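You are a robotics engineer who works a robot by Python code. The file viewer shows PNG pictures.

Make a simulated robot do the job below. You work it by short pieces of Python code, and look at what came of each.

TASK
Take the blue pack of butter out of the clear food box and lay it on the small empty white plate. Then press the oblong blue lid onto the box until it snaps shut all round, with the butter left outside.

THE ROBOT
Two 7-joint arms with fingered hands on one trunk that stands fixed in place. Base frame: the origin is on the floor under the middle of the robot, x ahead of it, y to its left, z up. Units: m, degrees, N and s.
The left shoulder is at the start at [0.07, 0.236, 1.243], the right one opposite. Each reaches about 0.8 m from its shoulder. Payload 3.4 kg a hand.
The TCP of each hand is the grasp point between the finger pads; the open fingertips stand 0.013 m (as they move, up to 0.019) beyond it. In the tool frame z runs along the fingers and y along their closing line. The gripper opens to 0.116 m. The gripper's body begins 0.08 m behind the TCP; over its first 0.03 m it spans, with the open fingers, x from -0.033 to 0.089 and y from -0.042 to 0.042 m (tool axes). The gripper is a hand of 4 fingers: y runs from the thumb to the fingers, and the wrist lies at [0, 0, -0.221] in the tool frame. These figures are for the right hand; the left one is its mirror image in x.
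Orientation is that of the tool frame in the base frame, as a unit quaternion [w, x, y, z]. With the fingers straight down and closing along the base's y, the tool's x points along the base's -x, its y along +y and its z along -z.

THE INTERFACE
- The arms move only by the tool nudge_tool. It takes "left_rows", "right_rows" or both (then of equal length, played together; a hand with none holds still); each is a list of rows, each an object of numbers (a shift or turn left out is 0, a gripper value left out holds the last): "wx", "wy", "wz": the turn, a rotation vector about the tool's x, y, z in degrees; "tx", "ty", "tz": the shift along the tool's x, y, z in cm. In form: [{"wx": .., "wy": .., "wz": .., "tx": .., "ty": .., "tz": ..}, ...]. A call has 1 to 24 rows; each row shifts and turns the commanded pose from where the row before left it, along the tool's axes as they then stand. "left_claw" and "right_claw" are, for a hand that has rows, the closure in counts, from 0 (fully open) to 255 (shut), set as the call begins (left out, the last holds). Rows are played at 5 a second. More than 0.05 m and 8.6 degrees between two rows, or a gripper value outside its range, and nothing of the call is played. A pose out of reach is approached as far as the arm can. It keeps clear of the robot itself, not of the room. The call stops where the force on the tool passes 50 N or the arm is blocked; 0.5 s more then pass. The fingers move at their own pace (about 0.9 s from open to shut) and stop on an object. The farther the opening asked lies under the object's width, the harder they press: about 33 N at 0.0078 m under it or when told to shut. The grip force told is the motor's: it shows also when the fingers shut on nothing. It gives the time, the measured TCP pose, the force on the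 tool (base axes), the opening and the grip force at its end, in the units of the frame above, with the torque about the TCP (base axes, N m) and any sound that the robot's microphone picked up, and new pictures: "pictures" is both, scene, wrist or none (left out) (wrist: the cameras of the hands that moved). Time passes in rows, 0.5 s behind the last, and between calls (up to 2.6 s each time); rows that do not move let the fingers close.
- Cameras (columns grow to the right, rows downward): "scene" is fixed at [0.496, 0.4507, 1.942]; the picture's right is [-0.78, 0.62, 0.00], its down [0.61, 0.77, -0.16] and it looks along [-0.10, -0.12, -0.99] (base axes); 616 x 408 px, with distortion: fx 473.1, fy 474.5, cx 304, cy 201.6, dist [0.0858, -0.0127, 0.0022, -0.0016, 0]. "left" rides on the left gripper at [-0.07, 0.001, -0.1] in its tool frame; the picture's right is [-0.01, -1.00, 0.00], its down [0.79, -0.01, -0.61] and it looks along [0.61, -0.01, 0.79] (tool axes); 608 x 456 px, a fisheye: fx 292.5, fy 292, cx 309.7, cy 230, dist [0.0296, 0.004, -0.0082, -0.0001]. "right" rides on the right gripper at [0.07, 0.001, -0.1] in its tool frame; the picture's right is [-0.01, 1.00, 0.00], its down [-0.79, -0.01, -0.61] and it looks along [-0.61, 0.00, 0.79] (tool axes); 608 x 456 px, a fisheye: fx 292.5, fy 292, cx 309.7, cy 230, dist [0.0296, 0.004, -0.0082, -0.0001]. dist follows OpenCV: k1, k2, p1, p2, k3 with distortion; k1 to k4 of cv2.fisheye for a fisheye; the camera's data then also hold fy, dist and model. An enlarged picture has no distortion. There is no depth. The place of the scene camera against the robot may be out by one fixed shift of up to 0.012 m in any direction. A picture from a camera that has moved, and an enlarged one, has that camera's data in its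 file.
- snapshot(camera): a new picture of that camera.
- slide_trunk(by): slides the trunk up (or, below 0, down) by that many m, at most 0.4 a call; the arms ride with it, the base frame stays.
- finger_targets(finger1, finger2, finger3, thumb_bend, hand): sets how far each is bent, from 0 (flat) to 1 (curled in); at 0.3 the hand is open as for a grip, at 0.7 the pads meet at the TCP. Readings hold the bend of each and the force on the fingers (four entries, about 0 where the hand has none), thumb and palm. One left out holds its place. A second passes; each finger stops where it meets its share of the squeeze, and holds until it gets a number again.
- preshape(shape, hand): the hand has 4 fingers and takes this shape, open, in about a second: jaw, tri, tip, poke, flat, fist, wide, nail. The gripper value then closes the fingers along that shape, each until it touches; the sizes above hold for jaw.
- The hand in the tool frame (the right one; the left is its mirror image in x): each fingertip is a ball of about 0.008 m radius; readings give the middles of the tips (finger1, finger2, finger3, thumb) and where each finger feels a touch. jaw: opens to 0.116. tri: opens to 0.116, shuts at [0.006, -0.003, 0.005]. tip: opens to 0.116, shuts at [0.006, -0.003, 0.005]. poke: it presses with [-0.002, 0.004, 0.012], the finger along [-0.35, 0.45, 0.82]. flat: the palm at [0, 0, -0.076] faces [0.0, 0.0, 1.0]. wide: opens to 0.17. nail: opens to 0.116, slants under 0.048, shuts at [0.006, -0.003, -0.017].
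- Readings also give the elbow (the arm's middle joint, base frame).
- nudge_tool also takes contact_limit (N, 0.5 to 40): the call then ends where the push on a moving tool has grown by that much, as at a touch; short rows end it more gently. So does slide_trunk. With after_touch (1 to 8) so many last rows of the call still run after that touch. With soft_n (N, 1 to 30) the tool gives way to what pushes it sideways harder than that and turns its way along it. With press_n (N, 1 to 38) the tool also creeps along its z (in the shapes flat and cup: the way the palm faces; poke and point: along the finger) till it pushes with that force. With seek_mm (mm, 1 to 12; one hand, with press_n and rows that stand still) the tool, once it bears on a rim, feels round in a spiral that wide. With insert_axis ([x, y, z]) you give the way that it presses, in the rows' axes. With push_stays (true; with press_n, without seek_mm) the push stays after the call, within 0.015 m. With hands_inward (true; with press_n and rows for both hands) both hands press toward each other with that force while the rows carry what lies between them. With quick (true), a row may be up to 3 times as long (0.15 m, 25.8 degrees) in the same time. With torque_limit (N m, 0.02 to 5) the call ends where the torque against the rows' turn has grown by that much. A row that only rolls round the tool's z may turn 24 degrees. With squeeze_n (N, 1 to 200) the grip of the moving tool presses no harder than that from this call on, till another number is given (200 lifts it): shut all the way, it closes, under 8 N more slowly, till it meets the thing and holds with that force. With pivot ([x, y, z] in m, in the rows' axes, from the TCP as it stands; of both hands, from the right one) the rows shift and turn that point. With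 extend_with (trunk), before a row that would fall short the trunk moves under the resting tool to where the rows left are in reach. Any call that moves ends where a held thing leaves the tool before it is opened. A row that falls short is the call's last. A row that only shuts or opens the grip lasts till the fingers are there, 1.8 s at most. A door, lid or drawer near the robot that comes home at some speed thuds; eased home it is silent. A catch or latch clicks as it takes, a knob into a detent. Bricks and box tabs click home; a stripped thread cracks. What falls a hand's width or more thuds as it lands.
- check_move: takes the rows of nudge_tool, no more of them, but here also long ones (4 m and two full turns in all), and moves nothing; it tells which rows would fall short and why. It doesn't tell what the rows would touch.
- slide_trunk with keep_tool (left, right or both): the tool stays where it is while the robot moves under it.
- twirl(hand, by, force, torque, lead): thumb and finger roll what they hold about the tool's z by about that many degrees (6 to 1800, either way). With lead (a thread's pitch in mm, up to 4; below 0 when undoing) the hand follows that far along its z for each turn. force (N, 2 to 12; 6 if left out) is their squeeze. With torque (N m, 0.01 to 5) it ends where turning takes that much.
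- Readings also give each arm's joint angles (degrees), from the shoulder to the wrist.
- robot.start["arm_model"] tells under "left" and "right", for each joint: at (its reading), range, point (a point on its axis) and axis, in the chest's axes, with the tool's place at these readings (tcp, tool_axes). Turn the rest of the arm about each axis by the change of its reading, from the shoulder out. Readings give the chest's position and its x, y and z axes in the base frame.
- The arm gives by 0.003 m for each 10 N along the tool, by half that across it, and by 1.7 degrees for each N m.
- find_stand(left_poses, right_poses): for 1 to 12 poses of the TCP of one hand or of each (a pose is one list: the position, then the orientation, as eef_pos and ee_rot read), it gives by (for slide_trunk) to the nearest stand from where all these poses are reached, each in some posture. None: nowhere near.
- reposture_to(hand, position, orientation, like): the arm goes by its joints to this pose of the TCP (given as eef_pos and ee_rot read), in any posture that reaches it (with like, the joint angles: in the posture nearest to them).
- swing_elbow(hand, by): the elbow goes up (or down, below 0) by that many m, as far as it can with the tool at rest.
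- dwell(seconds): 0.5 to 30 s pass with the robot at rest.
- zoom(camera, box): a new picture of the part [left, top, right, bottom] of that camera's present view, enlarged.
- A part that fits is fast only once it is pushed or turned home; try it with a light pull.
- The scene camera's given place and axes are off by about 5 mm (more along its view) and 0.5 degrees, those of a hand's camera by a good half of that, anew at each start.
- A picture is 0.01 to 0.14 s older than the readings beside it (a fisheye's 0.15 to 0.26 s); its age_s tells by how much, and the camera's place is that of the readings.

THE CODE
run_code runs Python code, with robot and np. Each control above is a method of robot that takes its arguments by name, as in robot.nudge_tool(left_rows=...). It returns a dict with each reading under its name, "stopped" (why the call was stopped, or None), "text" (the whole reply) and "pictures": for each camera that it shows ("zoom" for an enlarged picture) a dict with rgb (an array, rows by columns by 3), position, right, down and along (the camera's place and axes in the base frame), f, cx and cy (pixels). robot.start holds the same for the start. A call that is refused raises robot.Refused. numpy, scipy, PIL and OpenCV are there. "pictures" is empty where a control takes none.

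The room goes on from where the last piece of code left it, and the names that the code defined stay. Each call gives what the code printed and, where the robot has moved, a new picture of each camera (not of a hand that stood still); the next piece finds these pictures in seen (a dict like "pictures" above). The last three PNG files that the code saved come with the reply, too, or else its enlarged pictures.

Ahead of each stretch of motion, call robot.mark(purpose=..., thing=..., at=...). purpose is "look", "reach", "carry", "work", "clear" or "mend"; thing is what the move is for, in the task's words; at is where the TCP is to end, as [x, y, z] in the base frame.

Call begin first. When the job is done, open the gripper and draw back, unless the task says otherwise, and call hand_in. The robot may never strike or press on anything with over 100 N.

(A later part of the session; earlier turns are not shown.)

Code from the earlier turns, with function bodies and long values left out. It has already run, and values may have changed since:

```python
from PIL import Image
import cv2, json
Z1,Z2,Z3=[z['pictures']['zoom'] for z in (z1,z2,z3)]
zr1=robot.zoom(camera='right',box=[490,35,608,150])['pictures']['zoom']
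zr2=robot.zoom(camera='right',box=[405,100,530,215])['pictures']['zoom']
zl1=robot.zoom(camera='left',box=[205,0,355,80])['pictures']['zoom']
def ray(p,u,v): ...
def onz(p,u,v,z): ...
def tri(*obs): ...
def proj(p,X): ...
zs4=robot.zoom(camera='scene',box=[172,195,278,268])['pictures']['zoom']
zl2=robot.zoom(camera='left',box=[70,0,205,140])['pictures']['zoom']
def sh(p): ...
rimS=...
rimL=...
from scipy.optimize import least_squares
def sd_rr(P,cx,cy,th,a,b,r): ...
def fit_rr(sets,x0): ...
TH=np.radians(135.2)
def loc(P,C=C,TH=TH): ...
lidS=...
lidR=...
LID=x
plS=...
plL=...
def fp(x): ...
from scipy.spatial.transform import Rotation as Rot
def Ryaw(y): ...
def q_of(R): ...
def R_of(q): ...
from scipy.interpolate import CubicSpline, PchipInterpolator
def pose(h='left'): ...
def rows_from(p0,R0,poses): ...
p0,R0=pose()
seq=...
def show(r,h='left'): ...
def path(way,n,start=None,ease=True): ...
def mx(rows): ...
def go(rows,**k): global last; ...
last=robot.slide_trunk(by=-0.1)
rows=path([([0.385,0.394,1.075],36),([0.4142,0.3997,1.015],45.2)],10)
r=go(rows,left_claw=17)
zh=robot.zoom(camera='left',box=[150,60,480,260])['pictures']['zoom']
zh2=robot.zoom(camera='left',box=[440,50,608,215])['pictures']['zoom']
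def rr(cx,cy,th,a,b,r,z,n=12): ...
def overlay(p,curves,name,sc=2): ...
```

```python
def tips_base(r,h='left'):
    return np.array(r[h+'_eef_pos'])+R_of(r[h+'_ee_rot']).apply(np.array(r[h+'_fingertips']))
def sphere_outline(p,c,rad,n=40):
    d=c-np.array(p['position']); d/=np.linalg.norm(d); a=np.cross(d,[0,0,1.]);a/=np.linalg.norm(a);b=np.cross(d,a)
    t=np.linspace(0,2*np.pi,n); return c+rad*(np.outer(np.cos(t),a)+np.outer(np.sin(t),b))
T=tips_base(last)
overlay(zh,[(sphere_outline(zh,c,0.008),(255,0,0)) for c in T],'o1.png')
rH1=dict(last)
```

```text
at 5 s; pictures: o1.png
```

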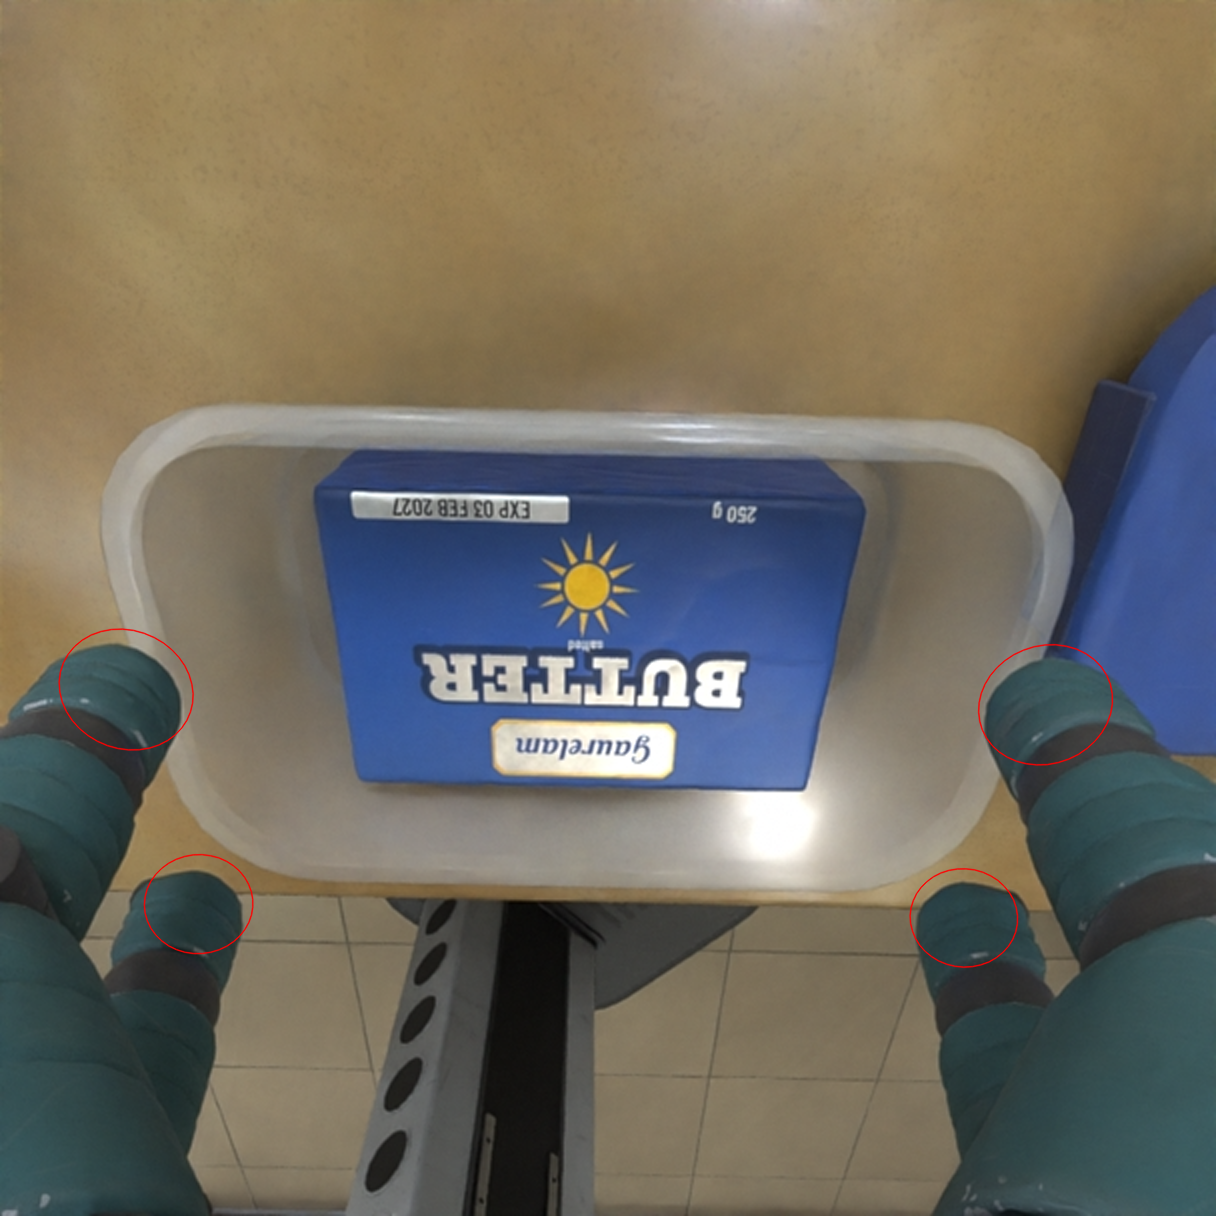

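```python
h2=lambda u,v:((u+0.5)/2-0.5,(v+0.5)/2-0.5)
def corr(p,x):
    # x: 3 rot (rad, cam axes) + 3 shift (cam axes)
    M=np.array([p['right'],p['down'],p['along']],float).T
    M2=M@Rot.from_rotvec(x[:3]).as_matrix()
    q=dict(p); q['right'],q['down'],q['along']=M2.T; q['position']=np.array(p['position'])+M@x[3:6]; return q
OBS={
'sun':[('S',Z2,297,248),('R',zr1,289.5,504),('L',zl1,317,43),('L',zh,*h2(587,585))],
'TR':[('S',Z2,428,154),('R',zr1,346,416),('L',zl1,322,331),('L',zh,*h2(358,780))],
'BR':[('S',Z2,414,303),('R',zr1,355,475),('L',zl1,173,151),('L',zh,*h2(315,487))],
'TL':[('S',Z2,190,128),('R',zr1,219,512),('L',zl1,547,31),('L',zh,*h2(806,790))],
'BL':[('S',Z2,172,275),('R',zr1,237,553),('L',zh,*h2(865,502))],
'labR':[('S',Z2,398,294),('L',zl1,191,139),('L',zh,*h2(352,505))],
'gau':[('S',Z2,307,164.5),('L',zl1,404,158),('L',zh,*h2(584,749)),('R',zr1,282,473)],
'spot':[('S',zs4,181,339),('L',zh2,*h2(813,804))],
'mat':[('S',Z3,463,295),('L',zl2,250,502)],
'st1':[('S',Z3,450,397),('L',zl2,112,396)],
'st2':[('S',Z3,450,405),('L',zl2,102,389)],
}
def BA(OBS,extra=None,nx=0,x0e=[]):
    names=list(OBS)
    X0=np.array([tri(*[(p,u,v) for c,p,u,v in OBS[n]])[0] for n in names])
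    def f(x):
        cam={'S':x[0:6],'L':x[6:12],'R':x[12:18]}
        res=[x[0:3]/np.radians(0.4),x[3:6]/0.008,x[6:9]/np.radians(0.25),x[9:12]/0.002,x[12:15]/np.radians(0.25),x[15:18]/0.002]
        X=x[18:18+3*len(names)].reshape(-1,3)
        for n,P in zip(names,X):
            for c,p,u,v in OBS[n]:
                o,d=ray(corr(p,cam[c]),u,v); e=(P-o)-d*((P-o)@d)
                res.append(e/(0.0005+0.001*np.linalg.norm(P-o)*(c!='S')))
        if extra: res.append(extra(cam,x[18+3*len(names):],dict(zip(names,X))))
        return np.concatenate(res)
    r=least_squares(f,np.r_[np.zeros(18),X0.ravel(),x0e],x_scale=0.01)
    x=r.x; cam={'S':x[0:6],'L':x[6:12],'R':x[12:18]}
    return cam,dict(zip(names,x[18:18+3*len(names)].reshape(-1,3))),x[18+3*len(names):],r
cam,X,_,r=BA(OBS)
for k,v in cam.items(): print(k,np.degrees(v[:3]),v[3:]*1000)
for k,v in X.items(): print(k,v)
print(r.cost)
B=np.array([X[k] for k in ('TL','TR','BR','BL')]); print(B.mean(0),[np.linalg.norm(B[i]-B[i-1]) for i in range(4)])
rimH=[h2(*a) for a in [(101,520),(108,580),(122,635),(170,780),(200,828),(250,865),(310,880),(580,884),(850,889),(920,873),(970,835),(1000,780),(1055,640),(1073,560),(1068,510)]]
for sets in ([('S',Z2,rimS),('L',zl1,rimL),('L',zh,rimH)],):
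    x,e=fit_rr([(corr(p,cam[c]),pp) for c,p,pp in sets],[0.42,0.4,np.radians(135),0.08,0.048,0.025,0.98]); print('rim',x,np.degrees(x[2]),e); BOX=x
lidH=[h2(*a) for a in [(1012,855),(1010,890),(975,950),(900,1030),(830,1100),(770,1145),(700,1170),(550,1169),(390,1165)]]
x,e=fit_rr([(corr(zs4,cam['S']),lidS),(corr(zr2,cam['R']),lidR),(corr(zh2,cam['L']),lidH)],LID); print('lid',x,np.degrees(x[2]),e); LID=x
def fp(x): return np.concatenate([[np.linalg.norm(onz(p,u,v,x[3])[:2]-x[:2])-x[2] for u,v in pp] for p,pp in [(corr(Z3,cam['S']),plS),(corr(zl2,cam['L']),plL)]])
r=least_squares(fp,[0.33,0.62,0.1,0.93]); print('plate',r.x,np.std(r.fun)); PL=r.x
```

```text
S [-0.1215  0.4055  0.0671] [7.2153 3.4966 2.0077]
L [ 0.1214 -0.0615 -0.2409] [-1.6504  0.9507 -0.1555]
R [-0.0229 -0.1816 -0.011 ] [-0.6988 -0.2741  0.4767]
sun [0.4247 0.4132 0.955 ]
TR [0.3591 0.4165 0.9547]
BR [0.4017 0.4593 0.9541]
TL [0.4286 0.3478 0.9552]
BL [0.4706 0.3899 0.9541]
labR [0.4044 0.4527 0.9547]
gau [0.4004 0.3889 0.9552]
spot [0.6297 0.2923 0.9132]
mat [0.2791 0.7605 0.9173]
st1 [0.3358 0.8106 0.9157]
st2 [0.3393 0.8155 0.9143]
9.629051658626317
[0.415  0.4034 0.9545] [np.float64(0.05952905134035588), np.float64(0.09766788234957181), np.float64(0.06034276120020955), np.float64(0.09779362603608305)]
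rim [0.415  0.4036 2.3577 0.0809 0.0447 0.025  0.9722] 135.0877189052448 0.00036717117834026656
lid [0.5636 0.2834 2.3593 0.085  0.0483 0.0294 0.9374] 135.17896059816798 0.0009023683860043019
plate [0.3361 0.6376 0.099  0.9334] 0.0006340564218794775
at 5 s; pictures: none, as the robot has not moved
```

```python
robot.mark(purpose='reach',thing='blue pack of butter',at=[0.415,0.4035,0.943])
rows=path([([0.415,0.4035,0.992],45.1),([0.415,0.4035,0.943],45.1)],8,ease=False); print(mx(rows))
r=go(rows,contact_limit=4)
```

```text
(np.float64(0.8887945754174181), np.float64(0.18160821066394334))
t 7.7 stopped stopped in row 5 (left hand): the force on the tool changed by as much as was asked; the commanded pose now lies on the row's line, as far along as the tool got | pos [0.4144, 0.4032, 0.9811] rot [-0.12  0.   44.92] F [0.3, 0.3, 0.2] T [0.03, 0.02, -0.02] gap 0.1079 grip 0.1 ff [0.0, 0.8, 0.0, 0.1, 0.0, 0.0]
   > left joints allow a turn about the tool's z of: [150.0, -210.0]
   > stopped in row 5 (left hand): the force on the tool changed by as much as was asked; the commanded pose now lies on the row's line, as far along as the tool got
at 8 s; pictures: scene, left
```

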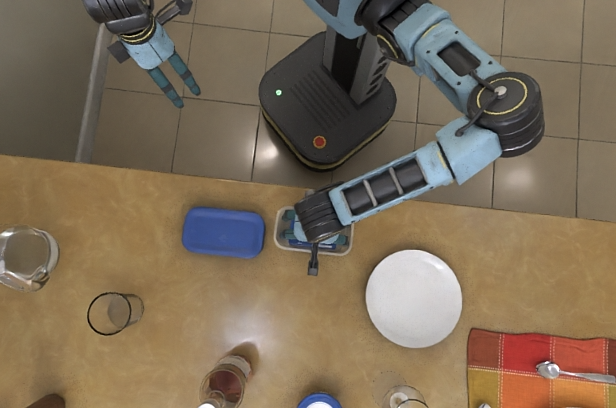

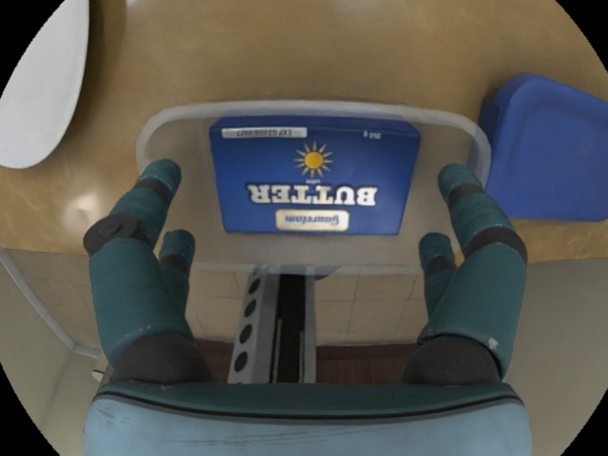

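```python
print(last['text'])
zk=robot.zoom(camera='left',box=[120,80,510,300])['pictures']['zoom']
rK=dict(last)
T=tips_base(last); print(T); print(loc(T,BOX[:2],BOX[2]))
zc=corr(zk,cam['L'])
overlay(zc,[(sphere_outline(zc,c,0.008),(255,0,0)) for c in T]+[(rr(*BOX),(255,255,0)),(rr(0.415,0.4034,TH,0.0488,0.030,0.0005,0.9545),(0,255,0))],'o1.png')
```

```text
time: 7.7
left_eef_pos: [0.4144, 0.4032, 0.9811]
left_ee_rot: [0.0, -0.382, 0.924, -0.001]
left_ft_force: [0.3, 0.3, 0.2]
left_ft_torque: [0.03, 0.02, -0.02]
left_finger_gap: 0.1079
left_grasp_force: 0.1
left_shape: jaw
left_bend: [0.33, 0.32, 0.33, 0.33]
left_finger forces: [0.0, 0.8, 0.0, 0.1, 0.0, 0.0]
left_fingertips: [[-0.0192, 0.0621, 0.0053], [0.0194, 0.0634, 0.0045], [0.0192, -0.0617, 0.0046], [-0.0187, -0.062, 0.0043]]
left_touch: [-, [0.0202, 0.0701, 0.0115], -, -]
left_joint angles: [-10.0, 125.0, 0.6, 108.5, -59.2, 70.2, -28.7]
left_elbow: [0.1248, 0.4573, 1.2931]
right_eef_pos: [0.4566, 0.0226, 1.1456]
right_ee_rot: [-0.001, -0.001, 1.0, -0.002]
right_ft_force: [-0.8, -0.1, -0.7]
right_ft_torque: [-0.04, 0.01, 0.03]
right_finger_gap: 0.1157
right_grasp_force: 0.1
right_shape: jaw
right_bend: [0.3, 0.3, 0.3, 0.3]
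right_finger forces: [0.1, 0.0, 0.0, 0.0, 0.0, 0.0]
right_fingertips: [[0.0189, 0.0664, 0.0049], [-0.0187, 0.0656, 0.004], [-0.0189, -0.0664, 0.005], [0.0189, -0.065, 0.0056]]
right_joint angles: [117.2, 4.8, -85.2, 66.4, -67.1, 106.6, 156.1]
right_elbow: [0.3139, -0.2314, 1.2693]
left joints allow a turn about the tool's z of: [150.0, -210.0]
trunk travel left (down, up): [-0.65, 0.29]
chest position: [0.0026, 0.0033, 1.1421]
chest axes: [[1.0, 0.0001, -0.0023], [-0.0001, 1.0, -0.0018], [0.0023, 0.0018, 1.0]]
stopped in row 5 (left hand): the force on the tool changed by as much as was asked; the commanded pose now lies on the row's line, as far along as the tool got
[[0.3841 0.4607 0.9757]
 [0.3559 0.4344 0.9765]
 [0.4444 0.3459 0.9766]
 [0.4714 0.3725 0.9769]]
[[ 62.2077 -18.6344]
 [ 63.6206  19.9611]
 [-61.4794  20.1221]
 [-61.8883 -17.7771]]
at 8 s; pictures: o1.png
```

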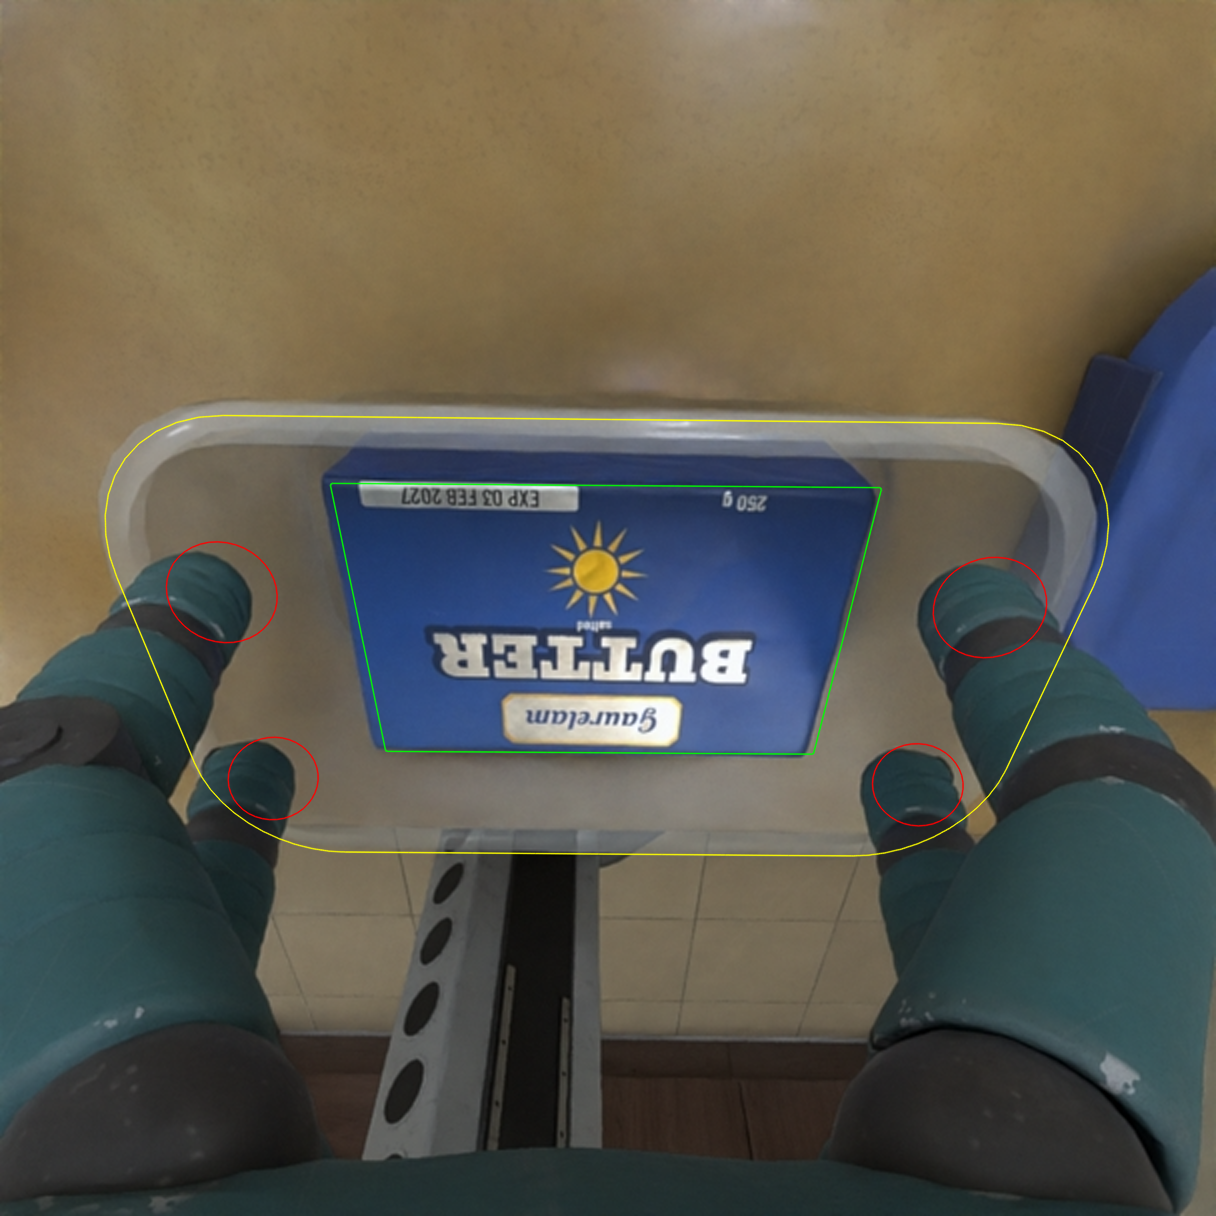

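```python
robot.mark(purpose='reach',thing='blue pack of butter',at=[0.417,0.4026,0.943])
rows=[dict(tx=-0.08,ty=-0.13),dict(tx=-0.07,ty=-0.10,tz=0.1)]+[dict(tz=0.6)]*6
r=go(rows,left_claw=26,contact_limit=4)
print(r['left_fingertips'],r.get('left_touch'))
```

```text
t 10.3 stopped stopped in row 8 (left hand): the force on the tool changed by as much as was asked; the commanded pose now lies on the row's line, as far along as the tool got | pos [0.4179, 0.4029, 0.9497] rot [-0.24  0.   44.82] F [0.6, 0.6, -3.0] T [0.03, 0.01, -0.02] gap 0.1036 grip 0.0 ff [2.8, 3.8, 3.5, 0.0, 3.3, 0.0]
   > left joints allow a turn about the tool's z of: [150.0, -210.0]
   > stopped in row 8 (left hand): the force on the tool changed by as much as was asked; the commanded pose now lies on the row's line, as far along as the tool got
[[-0.0183, 0.0579, 0.0054], [0.0191, 0.058, 0.0053], [0.0192, -0.0586, 0.0055], [-0.0181, -0.0594, 0.0049]] [[-0.0229, 0.0643, 0.0094], [0.0232, 0.0628, 0.0077], [0.0234, -0.0637, 0.009], [-0.0228, -0.0649, 0.0115]]
at 10 s; pictures: scene, left
```

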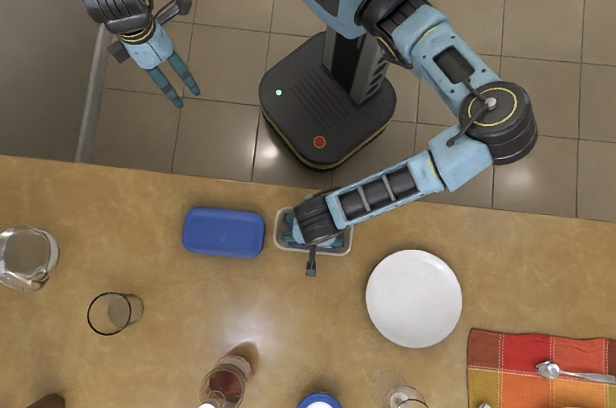

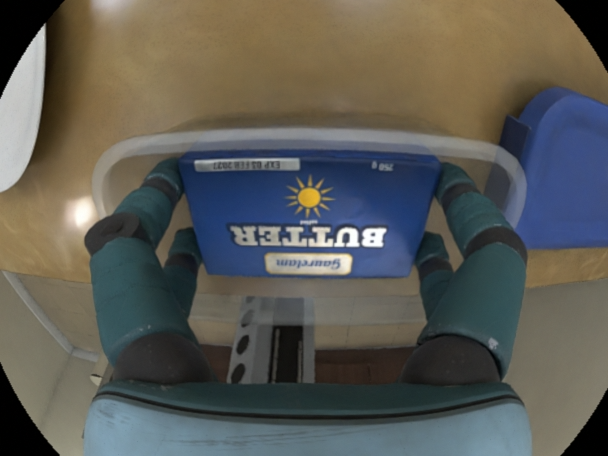

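```python
robot.mark(purpose='reach',thing='blue pack of butter',at=[0.4179,0.4029,0.9497])
r=go([{}]*3,left_claw=255,squeeze_n=15)
print(r['left_fingertips'],r.get('left_touch'))
```

```text
t 11.2 stopped None | pos [0.4168, 0.403, 0.9502] rot [-0.24 -0.24 44.82] F [0.8, 0.0, 0.4] T [0.04, -0.03, 0.0] gap 0.1007 grip 15.2 ff [13.9, 13.0, 12.9, 0.1, 14.7, 0.1]
   > left joints allow a turn about the tool's z of: [150.0, -210.0]
[[-0.0191, 0.0549, 0.0055], [0.0199, 0.0549, 0.0059], [0.0192, -0.0558, 0.0064], [-0.02, -0.0554, 0.005]] [[-0.0196, 0.0498, 0.0011], [0.0187, 0.0495, -0.0012], [0.0191, -0.0503, -0.0009], [-0.0199, -0.0499, 0.0003]]
at 11 s; pictures: scene, left
```

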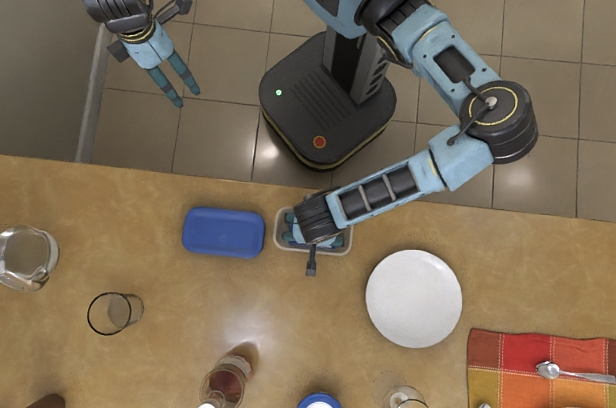

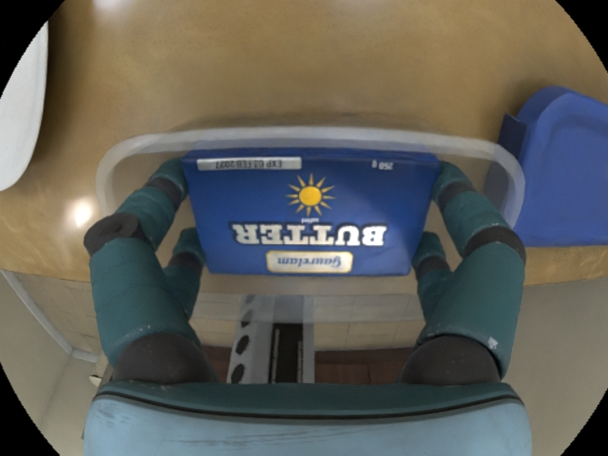

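```python
robot.mark(purpose='carry',thing='blue pack of butter',at=[0.336,0.6376,0.956])
p,R=pose()
rows=path([(p+[0,0,0.078],R)],7); print(mx(rows))
r=go(rows)
print(r['left_fingertips'],r.get('left_touch'))
```

```text
(np.float64(1.4871122566298416), np.float64(0.0))
t 13.1 stopped None | pos [0.4172, 0.402, 1.0272] rot [-0.24 -0.12 44.82] F [0.7, 1.0, -3.2] T [-0.02, -0.01, 0.01] gap 0.1008 grip 14.4 ff [14.2, 13.8, 13.3, 0.0, 14.7, 0.0]
   > left joints allow a turn about the tool's z of: [150.0, -210.0]
[[-0.0191, 0.0549, 0.0055], [0.0199, 0.0549, 0.0059], [0.0192, -0.0558, 0.0064], [-0.02, -0.0554, 0.005]] [[-0.019, 0.0505, 0.0013], [0.0191, 0.0501, 0.0001], [0.0193, -0.0502, -0.0007], [-0.0189, -0.05, -0.0005]]
at 13 s; pictures: scene, left
```

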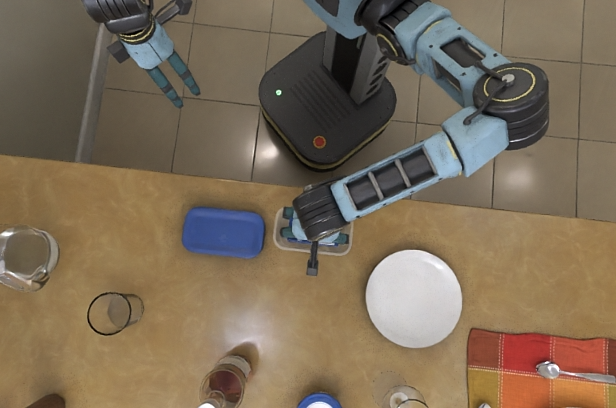

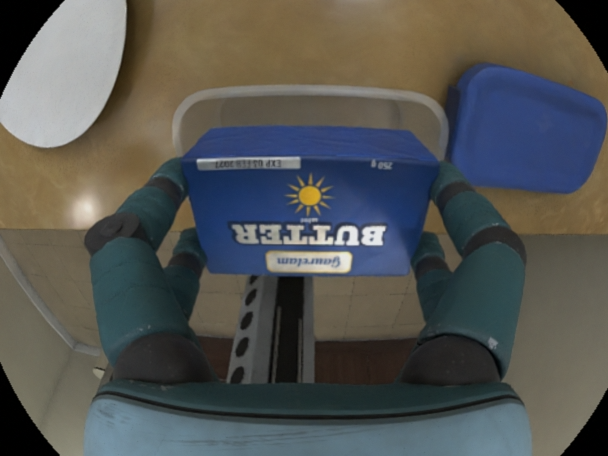

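```python
robot.mark(purpose='carry',thing='blue pack of butter',at=[0.336,0.6376,0.957])
rows=path([([0.372,0.535,1.03],24),([0.342,0.622,1.003],8),([0.336,0.6376,0.974],5)],12); print(mx(rows))
r=go(rows)
if not r['stopped']:
    r=go([dict(tz=0.3)]*9,contact_limit=3.5)
print(r['left_fingertips'],r.get('left_touch'))
```

```text
(np.float64(3.102429211878725), np.float64(5.256170020605245))
t 16.1 stopped None | pos [0.335, 0.6395, 0.9749] rot [ 0.11 -0.23  5.04] F [-0.5, -0.4, -2.6] T [-0.01, 0.01, -0.01] gap 0.1008 grip 14.7 ff [14.3, 13.6, 13.2, 0.0, 14.8, 0.1]
   > left joints allow a turn about the tool's z of: [60.0, -310.0]
t 18.6 stopped stopped in row 9 (left hand): the force on the tool changed by as much as was asked; the commanded pose now lies on the row's line, as far along as the tool got | pos [0.336, 0.6379, 0.9523] rot [ 0.   -0.23  5.04] F [0.4, 0.5, -0.9] T [-0.08, -0.03, 0.05] gap 0.1005 grip 14.9 ff [14.7, 13.9, 12.9, 0.0, 14.9, 0.0]
   > left joints allow a turn about the tool's z of: [60.0, -310.0]
   > stopped in row 9 (left hand): the force on the tool changed by as much as was asked; the commanded pose now lies on the row's line, as far along as the tool got
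[[-0.0189, 0.0554, 0.0063], [0.0199, 0.0549, 0.0059], [0.0192, -0.0558, 0.0064], [-0.02, -0.0554, 0.005]] [[-0.0194, 0.0496, 0.0005], [0.0194, 0.0496, 0.0001], [0.0188, -0.0502, -0.0012], [-0.0186, -0.0502, 0.0004]]
at 19 s; pictures: scene, left
```

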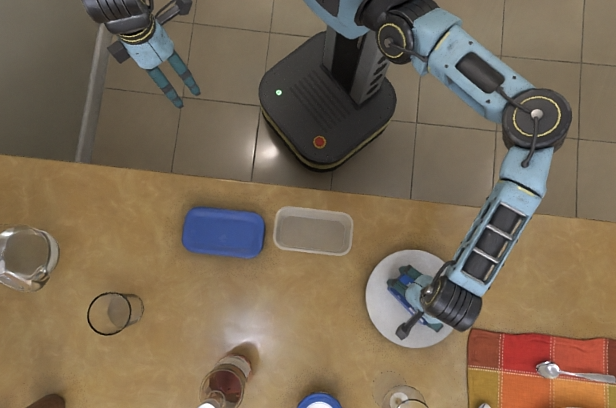

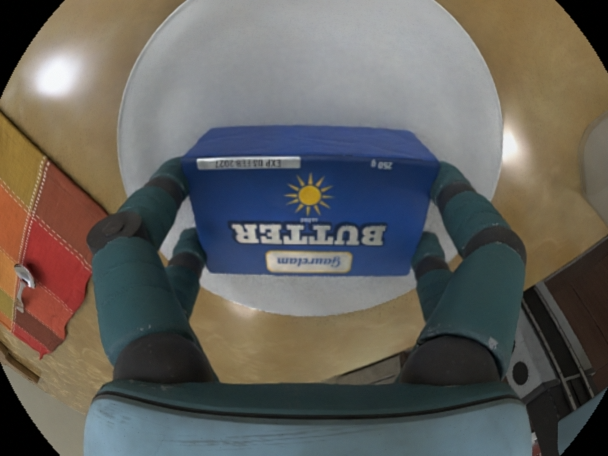

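```python
zb=robot.zoom(camera='scene',box=[260,190,370,270])['pictures']['zoom']
zd=robot.zoom(camera='scene',box=[172,195,278,268])['pictures']['zoom']
a=corr(zb,cam['S']);b=corr(zd,cam['S'])
overlay(a,[(rr(*BOX),(255,0,0))],'o1.png')
overlay(b,[(rr(*LID),(255,0,0))],'o2.png')
print(BOX,LID)
zrl=robot.zoom(camera='right',box=[430,120,560,240])['pictures']['zoom']
overlay(corr(zrl,cam['R']),[(rr(*LID),(255,0,0))],'o3.png')
```

```text
[0.415  0.4036 2.3577 0.0809 0.0447 0.025  0.9722] [0.5636 0.2834 2.3593 0.085  0.0483 0.0294 0.9374]
at 19 s; pictures: o1.png, o2.png, o3.png
```

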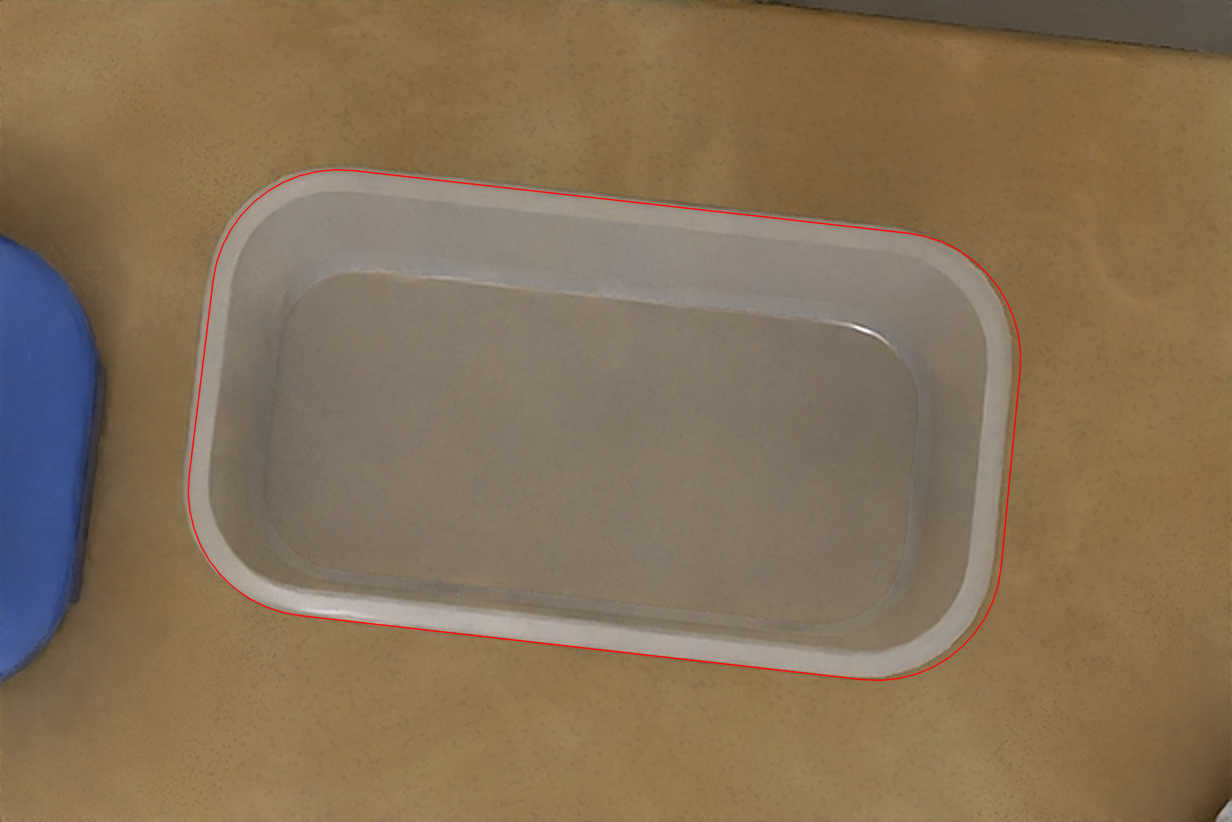

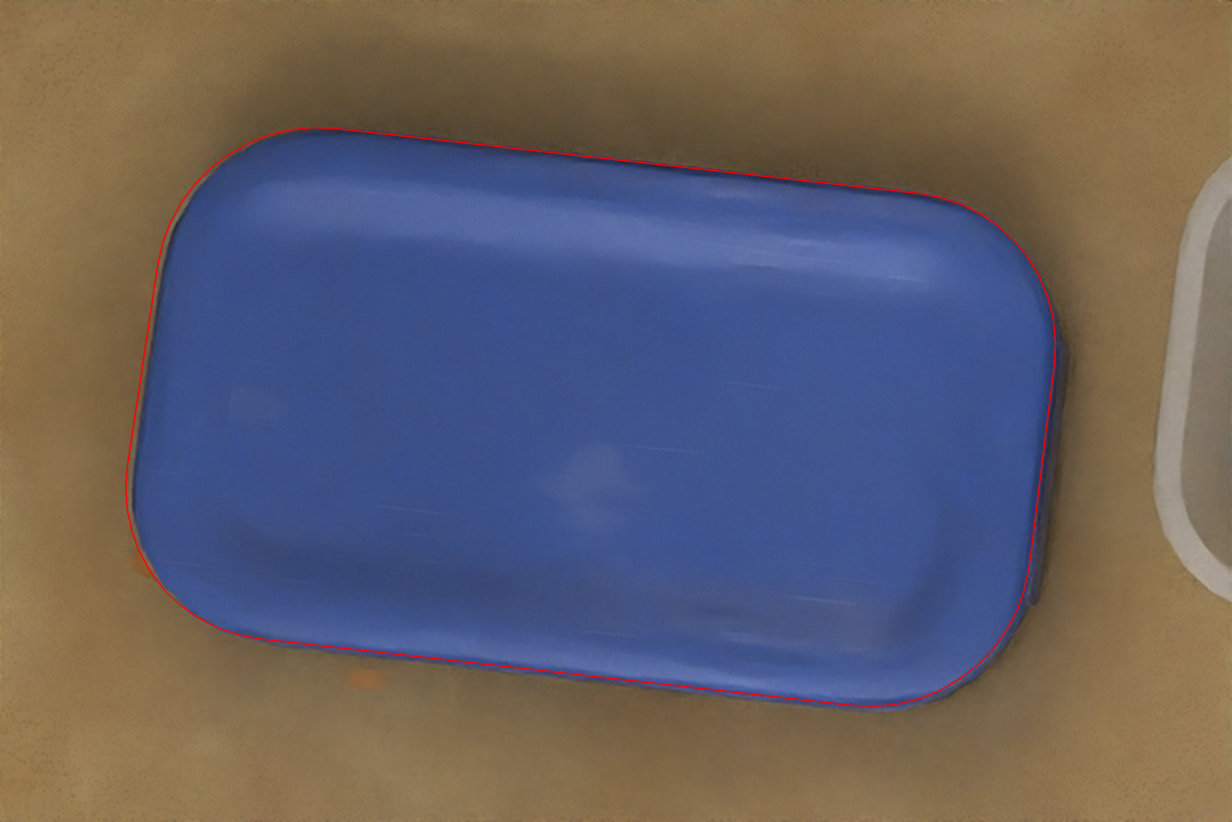

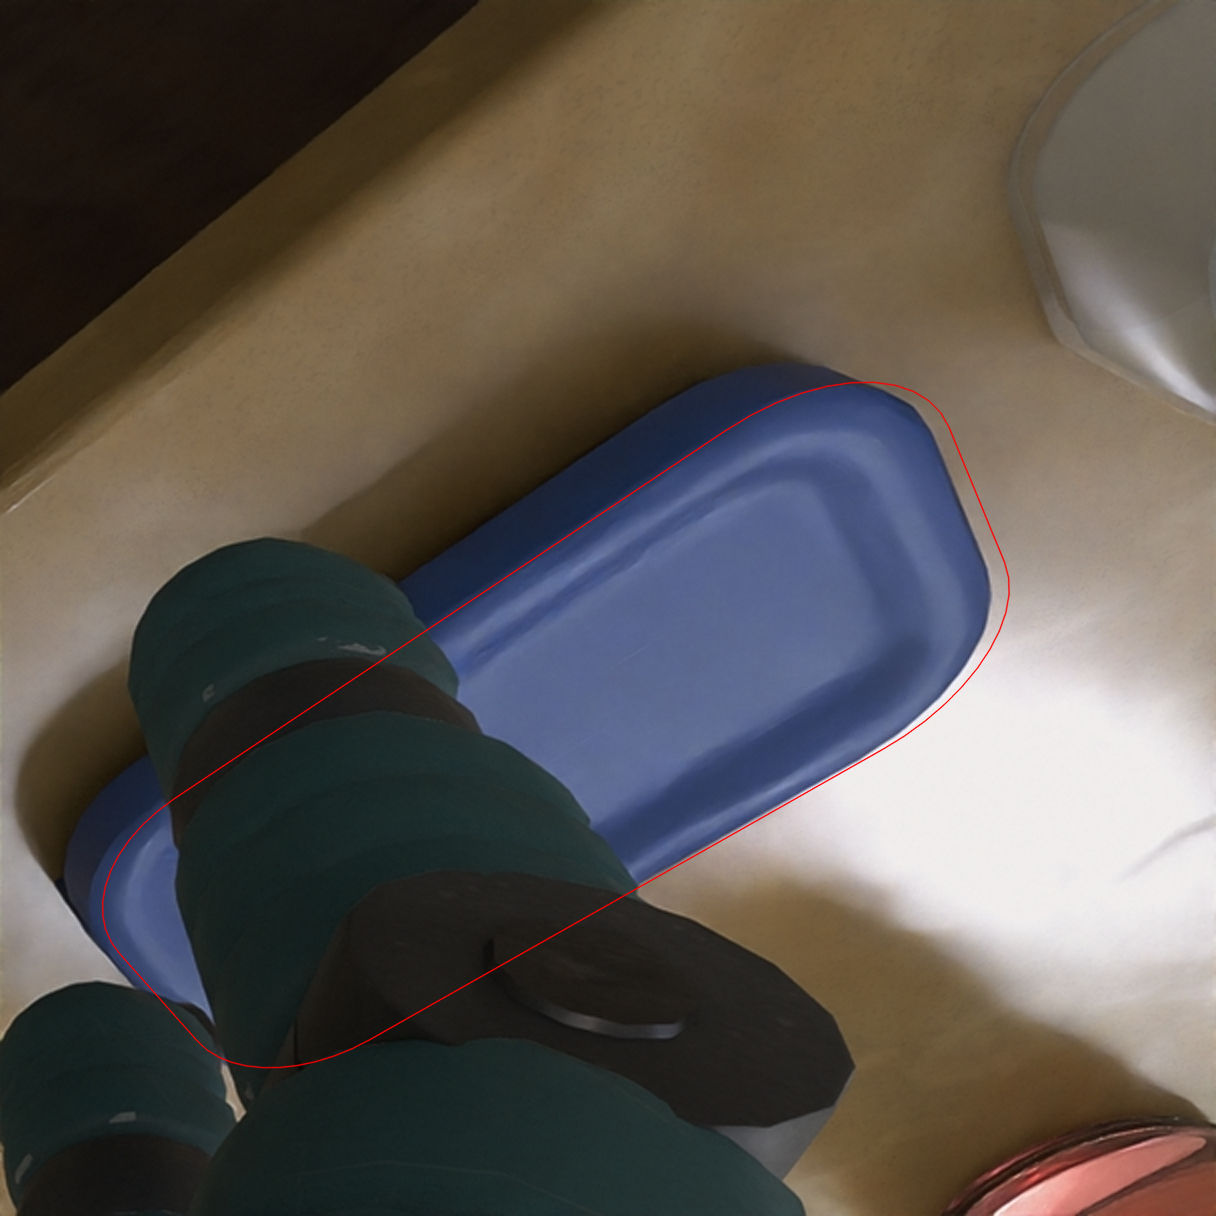

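```python
p,R=pose()
robot.mark(purpose='clear',thing='blue pack of butter',at=[0.336,0.638,0.995])
rows=[{},{}]+rows_from(p,R,[(p+[0,0,dz],R) for dz in (0.008,0.022,0.042)])
r=go(rows,left_claw=0)
robot.mark(purpose='reach',thing='oblong blue lid',at=[0.5636,0.2834,0.934])
rows=path([([0.375,0.575,1.03],-4),([0.46,0.44,1.04],-24),([0.545,0.31,1.012],-42),([0.5636,0.2834,0.98],-44.9)],16); print(mx(rows))
r=go(rows)
print(r['left_joint angles'])
```

```text
t 20.9 stopped None | pos [0.3349, 0.6376, 0.9957] rot [ 0.23 -0.11  5.27] F [-1.0, -1.5, -0.3] T [0.04, 0.0, -0.01] gap 0.116 grip 0.1 ff [0.0, 0.0, 0.1, 0.0, 0.0, 0.0]
   > left joints allow a turn about the tool's z of: [60.0, -310.0]
(np.float64(3.7705957634943164), np.float64(4.675391175327065))
t 24.8 stopped None | pos [0.5644, 0.2823, 0.9778] rot [  0.     0.12 -45.03] F [0.2, -0.1, 1.3] T [0.0, 0.01, -0.01] gap 0.116 grip 0.0 ff [0.0, 0.0, 0.0, 0.0, 0.0, 0.0]
   > left joints allow a turn about the tool's z of: [60.0, -280.0]
[-55.1, 145.4, 42.2, 74.0, -54.9, 75.7, -112.2]
at 25 s; pictures: scene, left
```

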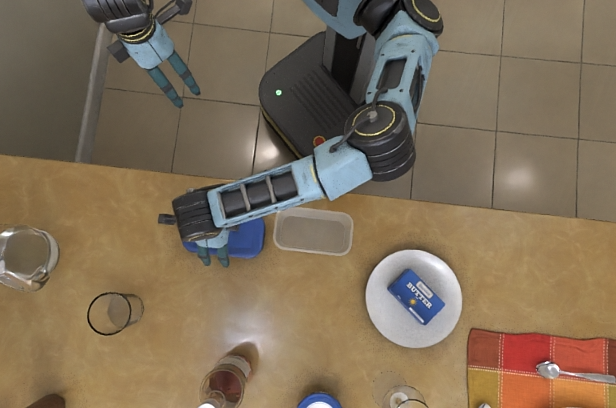

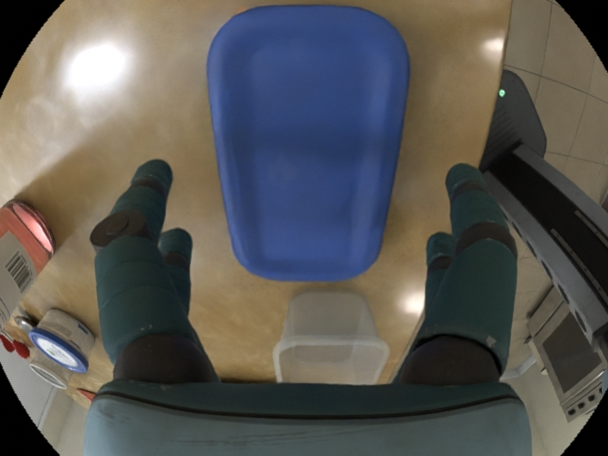

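```python
H2=seen['left']; rH2=dict(last)
def bluemask(p):
    im=p['rgb'].astype(int); return ((im[...,2]-im[...,0]>30)&(im[...,2]-im[...,1]>18)).astype(np.uint8)
def outline(p,seed):
    m=bluemask(p); n,lab=cv2.connectedComponents(m); m=(lab==lab[seed[1],seed[0]]).astype(np.uint8)
    c=max(cv2.findContours(m,cv2.RETR_EXTERNAL,cv2.CHAIN_APPROX_NONE)[0],key=len)[:,0]; return c
c=outline(H2,(308,150))[::6]
for z in (0.930,0.933,0.936):
    P=np.array([onz(corr(H2,cam['L']),float(u),float(v),z) for u,v in c])
    r_=least_squares(lambda x:sd_rr(P,*x),LID[:6]); print(z,r_.x,np.degrees(r_.x[2]),np.std(r_.fun))
    P=np.array([onz(H2,float(u),float(v),z) for u,v in c])
    r_=least_squares(lambda x:sd_rr(P,*x),LID[:6]); print(' raw',z,r_.x,np.degrees(r_.x[2]),np.std(r_.fun))
c2=outline(zd,(300,200))[::12]
for z in (0.930,0.936):
    P=np.array([onz(corr(zd,cam['S']),float(u),float(v),z) for u,v in c2])
    r_=least_squares(lambda x:sd_rr(P,*x),LID[:6]); print('scene',z,r_.x,np.degrees(r_.x[2]),np.std(r_.fun))
zc=corr(H2,cam['L']); T=tips_base(last)
overlay(zc,[(sphere_outline(zc,c_,0.008),(255,0,0)) for c_ in T]+[(rr(*LID),(255,255,0)),(rr(*BOX),(0,255,0))],'o1.png')
p,R=pose()
print(robot.check_move(left_rows=rows_from(p,R,[([0.5636,0.2834,0.926],Ryaw(-44.9)),([0.5636,0.2834,1.02],Ryaw(-44.9)),([0.416,0.403,1.02],Ryaw(-44.9)),([0.416,0.403,0.965],Ryaw(-44.9))]))['text'])
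```

```text
0.93 [0.5657 0.2874 2.3524 0.0876 0.0499 0.0301] 134.78538587920414 0.00023370154652175738
 raw 0.93 [0.5646 0.2856 2.3499 0.0873 0.0497 0.03  ] 134.64176611785086 0.00023491884973583248
0.933 [0.5667 0.2863 2.3524 0.0858 0.0489 0.0295] 134.78538588054718 0.0002289835048718976
 raw 0.933 [0.5656 0.2845 2.3499 0.0856 0.0487 0.0294] 134.6417661243522 0.00023015376150578348
0.936 [0.5677 0.2853 2.3524 0.084  0.0479 0.0289] 134.78538587995547 0.00022426546322204278
 raw 0.936 [0.5667 0.2835 2.3499 0.0838 0.0477 0.0288] 134.64176611521424 0.00022538867327609967
scene 0.93 [0.5637 0.2831 2.359  0.085  0.0486 0.0298] 135.16043682096296 0.0001765172602690356
scene 0.936 [0.5633 0.2842 2.359  0.0845 0.0484 0.0296] 135.1604369389195 0.00017546809214119633
every row is in reach
left fingertips at the last pose, as now bent (base frame): [[0.475, 0.437, 0.961], [0.447, 0.463, 0.961], [0.355, 0.37, 0.961], [0.382, 0.344, 0.961]]
at 25 s; pictures: scene, o1.png
```

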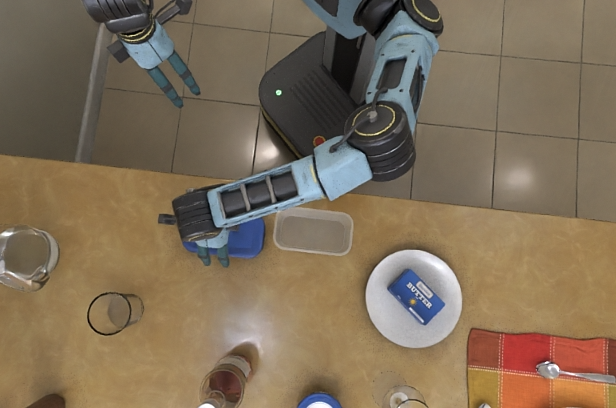

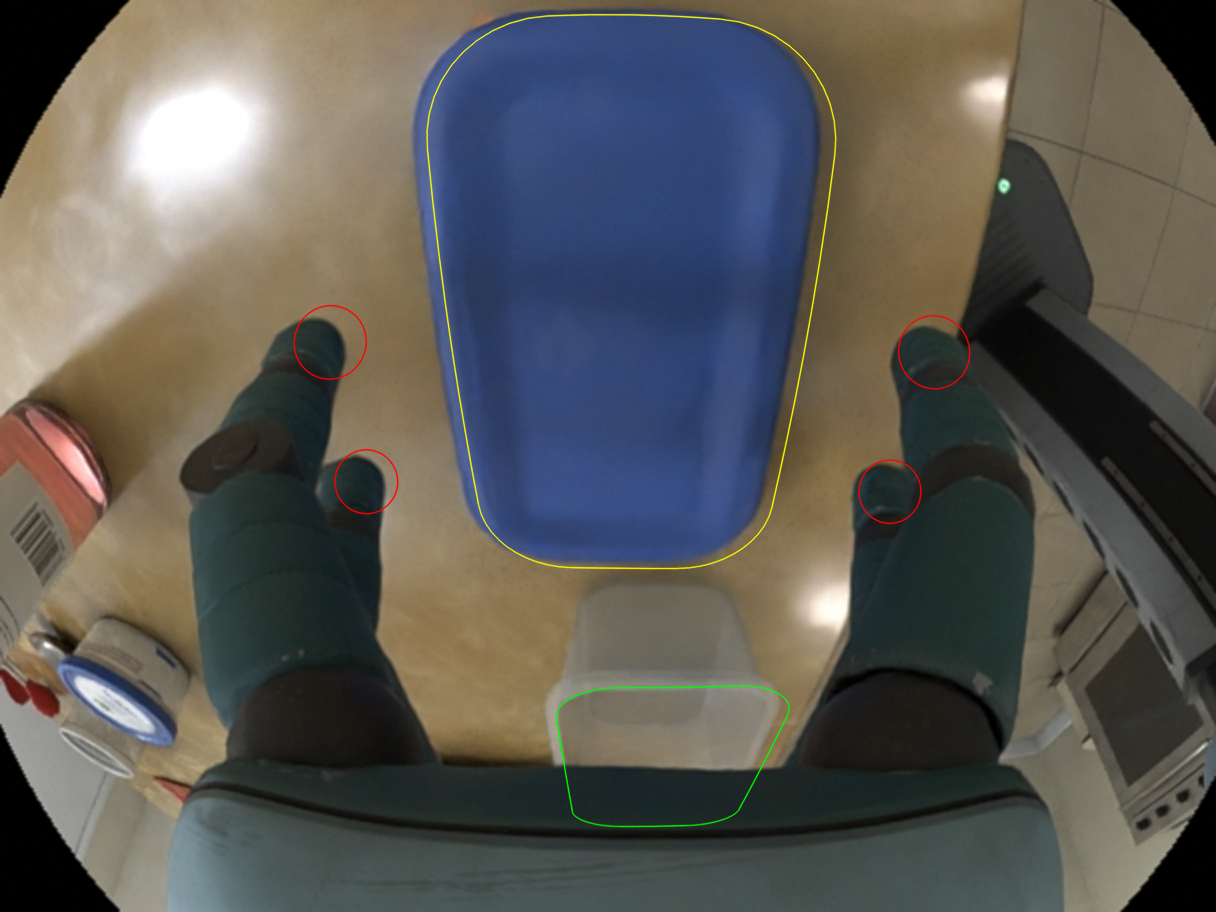

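```python
robot.mark(purpose='reach',thing='oblong blue lid',at=[0.5657,0.2838,0.932])
rows=path([([0.5657,0.2838,0.955],-45.0),([0.5657,0.2838,0.9315],-45.0)],6,ease=False); print(mx(rows))
r=go(rows,contact_limit=4)
if not r['stopped']:
    r=go([{}]*3,left_claw=255,squeeze_n=14)
print(r['left_fingertips'],r.get('left_touch'))
```

```text
(np.float64(0.7752731978028853), np.float64(0.05739664188147658))
t 27.1 stopped None | pos [0.5658, 0.2858, 0.9321] rot [ -0.12   0.12 -44.92] F [-0.8, -1.1, 0.2] T [0.01, 0.02, 0.0] gap 0.116 grip 0.0 ff [0.1, 0.0, 0.0, 0.0, 0.0, 0.0]
   > left joints allow a turn about the tool's z of: [60.0, -280.0]
t 28.7 stopped None | pos [0.5658, 0.2857, 0.9321] rot [ -0.12   0.12 -44.92] F [-0.4, 0.3, -0.3] T [0.0, -0.02, -0.03] gap 0.0931 grip 14.3 ff [12.9, 13.1, 12.6, 0.0, 13.6, 0.1]
   > left joints allow a turn about the tool's z of: [60.0, -280.0]
[[-0.0193, 0.0541, 0.0049], [0.0186, 0.0534, 0.0045], [0.0193, -0.0539, 0.0055], [-0.0187, -0.0536, 0.0049]] [[-0.0191, 0.0492, 0.0015], [0.0195, 0.049, 0.001], [0.0192, -0.0485, 0.0011], [-0.0184, -0.0488, 0.0008]]
at 29 s; pictures: scene, left
```

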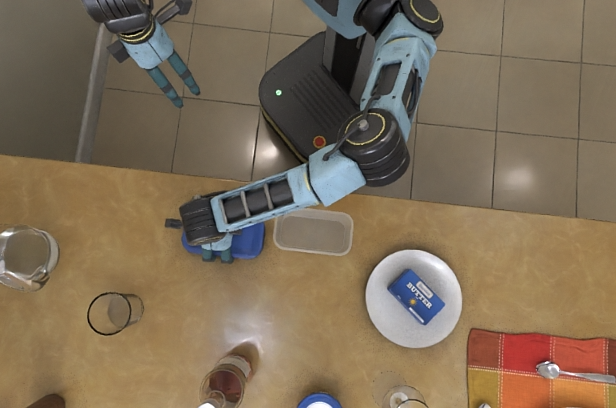

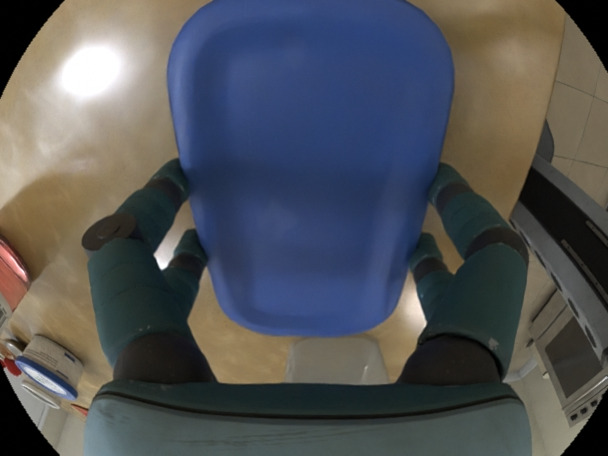

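```python
rG=dict(last); H3=seen['left']
ze=robot.zoom(camera='scene',box=[172,195,278,268])['pictures']['zoom']
zf=robot.zoom(camera='scene',box=[260,190,370,270])['pictures']['zoom']
# box outline from the unoccluded picture zb
def boxmask(p):
    im=p['rgb'].astype(float); sat=(im[...,0]-im[...,2])/(im[...,0]+1)
    m=((sat<0.33)&(sat>-0.1)).astype(np.uint8); m=cv2.morphologyEx(m,cv2.MORPH_OPEN,np.ones((3,3),np.uint8))
    n,lab=cv2.connectedComponents(m); m=(lab==lab[210,300]).astype(np.uint8)
    return max(cv2.findContours(m,cv2.RETR_EXTERNAL,cv2.CHAIN_APPROX_NONE)[0],key=len)[:,0]
cb=boxmask(zb)[::8]
for z in (0.966,0.970):
    P=np.array([onz(corr(zb,cam['S']),float(u),float(v),z) for u,v in cb])
    r_=least_squares(lambda x:sd_rr(P,*x),BOX[:6],loss='soft_l1',f_scale=0.0003); print('box',z,r_.x,np.degrees(r_.x[2]),np.std(r_.fun))
BOX2=np.r_[r_.x,0.970]
LID0=np.array([0.5635,0.2836,2.359,0.0848,0.0485,0.0297,0.933])
c3=outline(ze,(480,270))[::4]
P=np.array([onz(corr(ze,cam['S']),float(u),float(v),0.933) for u,v in c3])
P=P[np.abs(sd_rr(P,*LID0[:6]))<0.003]
r_=least_squares(lambda x:sd_rr(P,*x,*LID0[3:6]),LID0[:3],loss='cauchy',f_scale=0.0003); print('lid now',r_.x,np.degrees(r_.x[2]),len(P))
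LID1=np.r_[r_.x,LID0[3:]]
overlay(corr(ze,cam['S']),[(rr(*LID1),(255,0,0))],'o1.png')
overlay(corr(zf,cam['S']),[(rr(*BOX2),(255,0,0))],'o2.png')
c4=outline(H3,(308,150))[::6]; c4=c4[c4[:,1]>3]
for z in (0.933,0.935,0.937):
    P=np.array([onz(H3,float(u),float(v),z) for u,v in c4])
    r_=least_squares(lambda x:sd_rr(P,*x),LID[:6],loss='cauchy',f_scale=0.0003); print(' hand',z,r_.x,np.degrees(r_.x[2]),np.std(r_.fun))
```

```text
box 0.966 [0.4153 0.4019 2.358  0.0812 0.0452 0.0262] 135.10109521988716 0.0001339379217744063
box 0.97 [0.4156 0.4021 2.358  0.0809 0.0451 0.0261] 135.10108987259602 0.000133386408979672
lid now [0.5648 0.285  2.3659] 135.55741315471087 88
 hand 0.933 [0.5647 0.2881 2.3543 0.0881 0.05   0.0306] 134.89320585121584 0.0005359299748410576
 hand 0.935 [0.5657 0.2871 2.3543 0.0864 0.049  0.03  ] 134.89358750574402 0.0005245373820085014
 hand 0.937 [0.5667 0.2861 2.3543 0.0846 0.048  0.0294] 134.8939771471193 0.0005130964977521147
at 29 s; pictures: o1.png, o2.png
```

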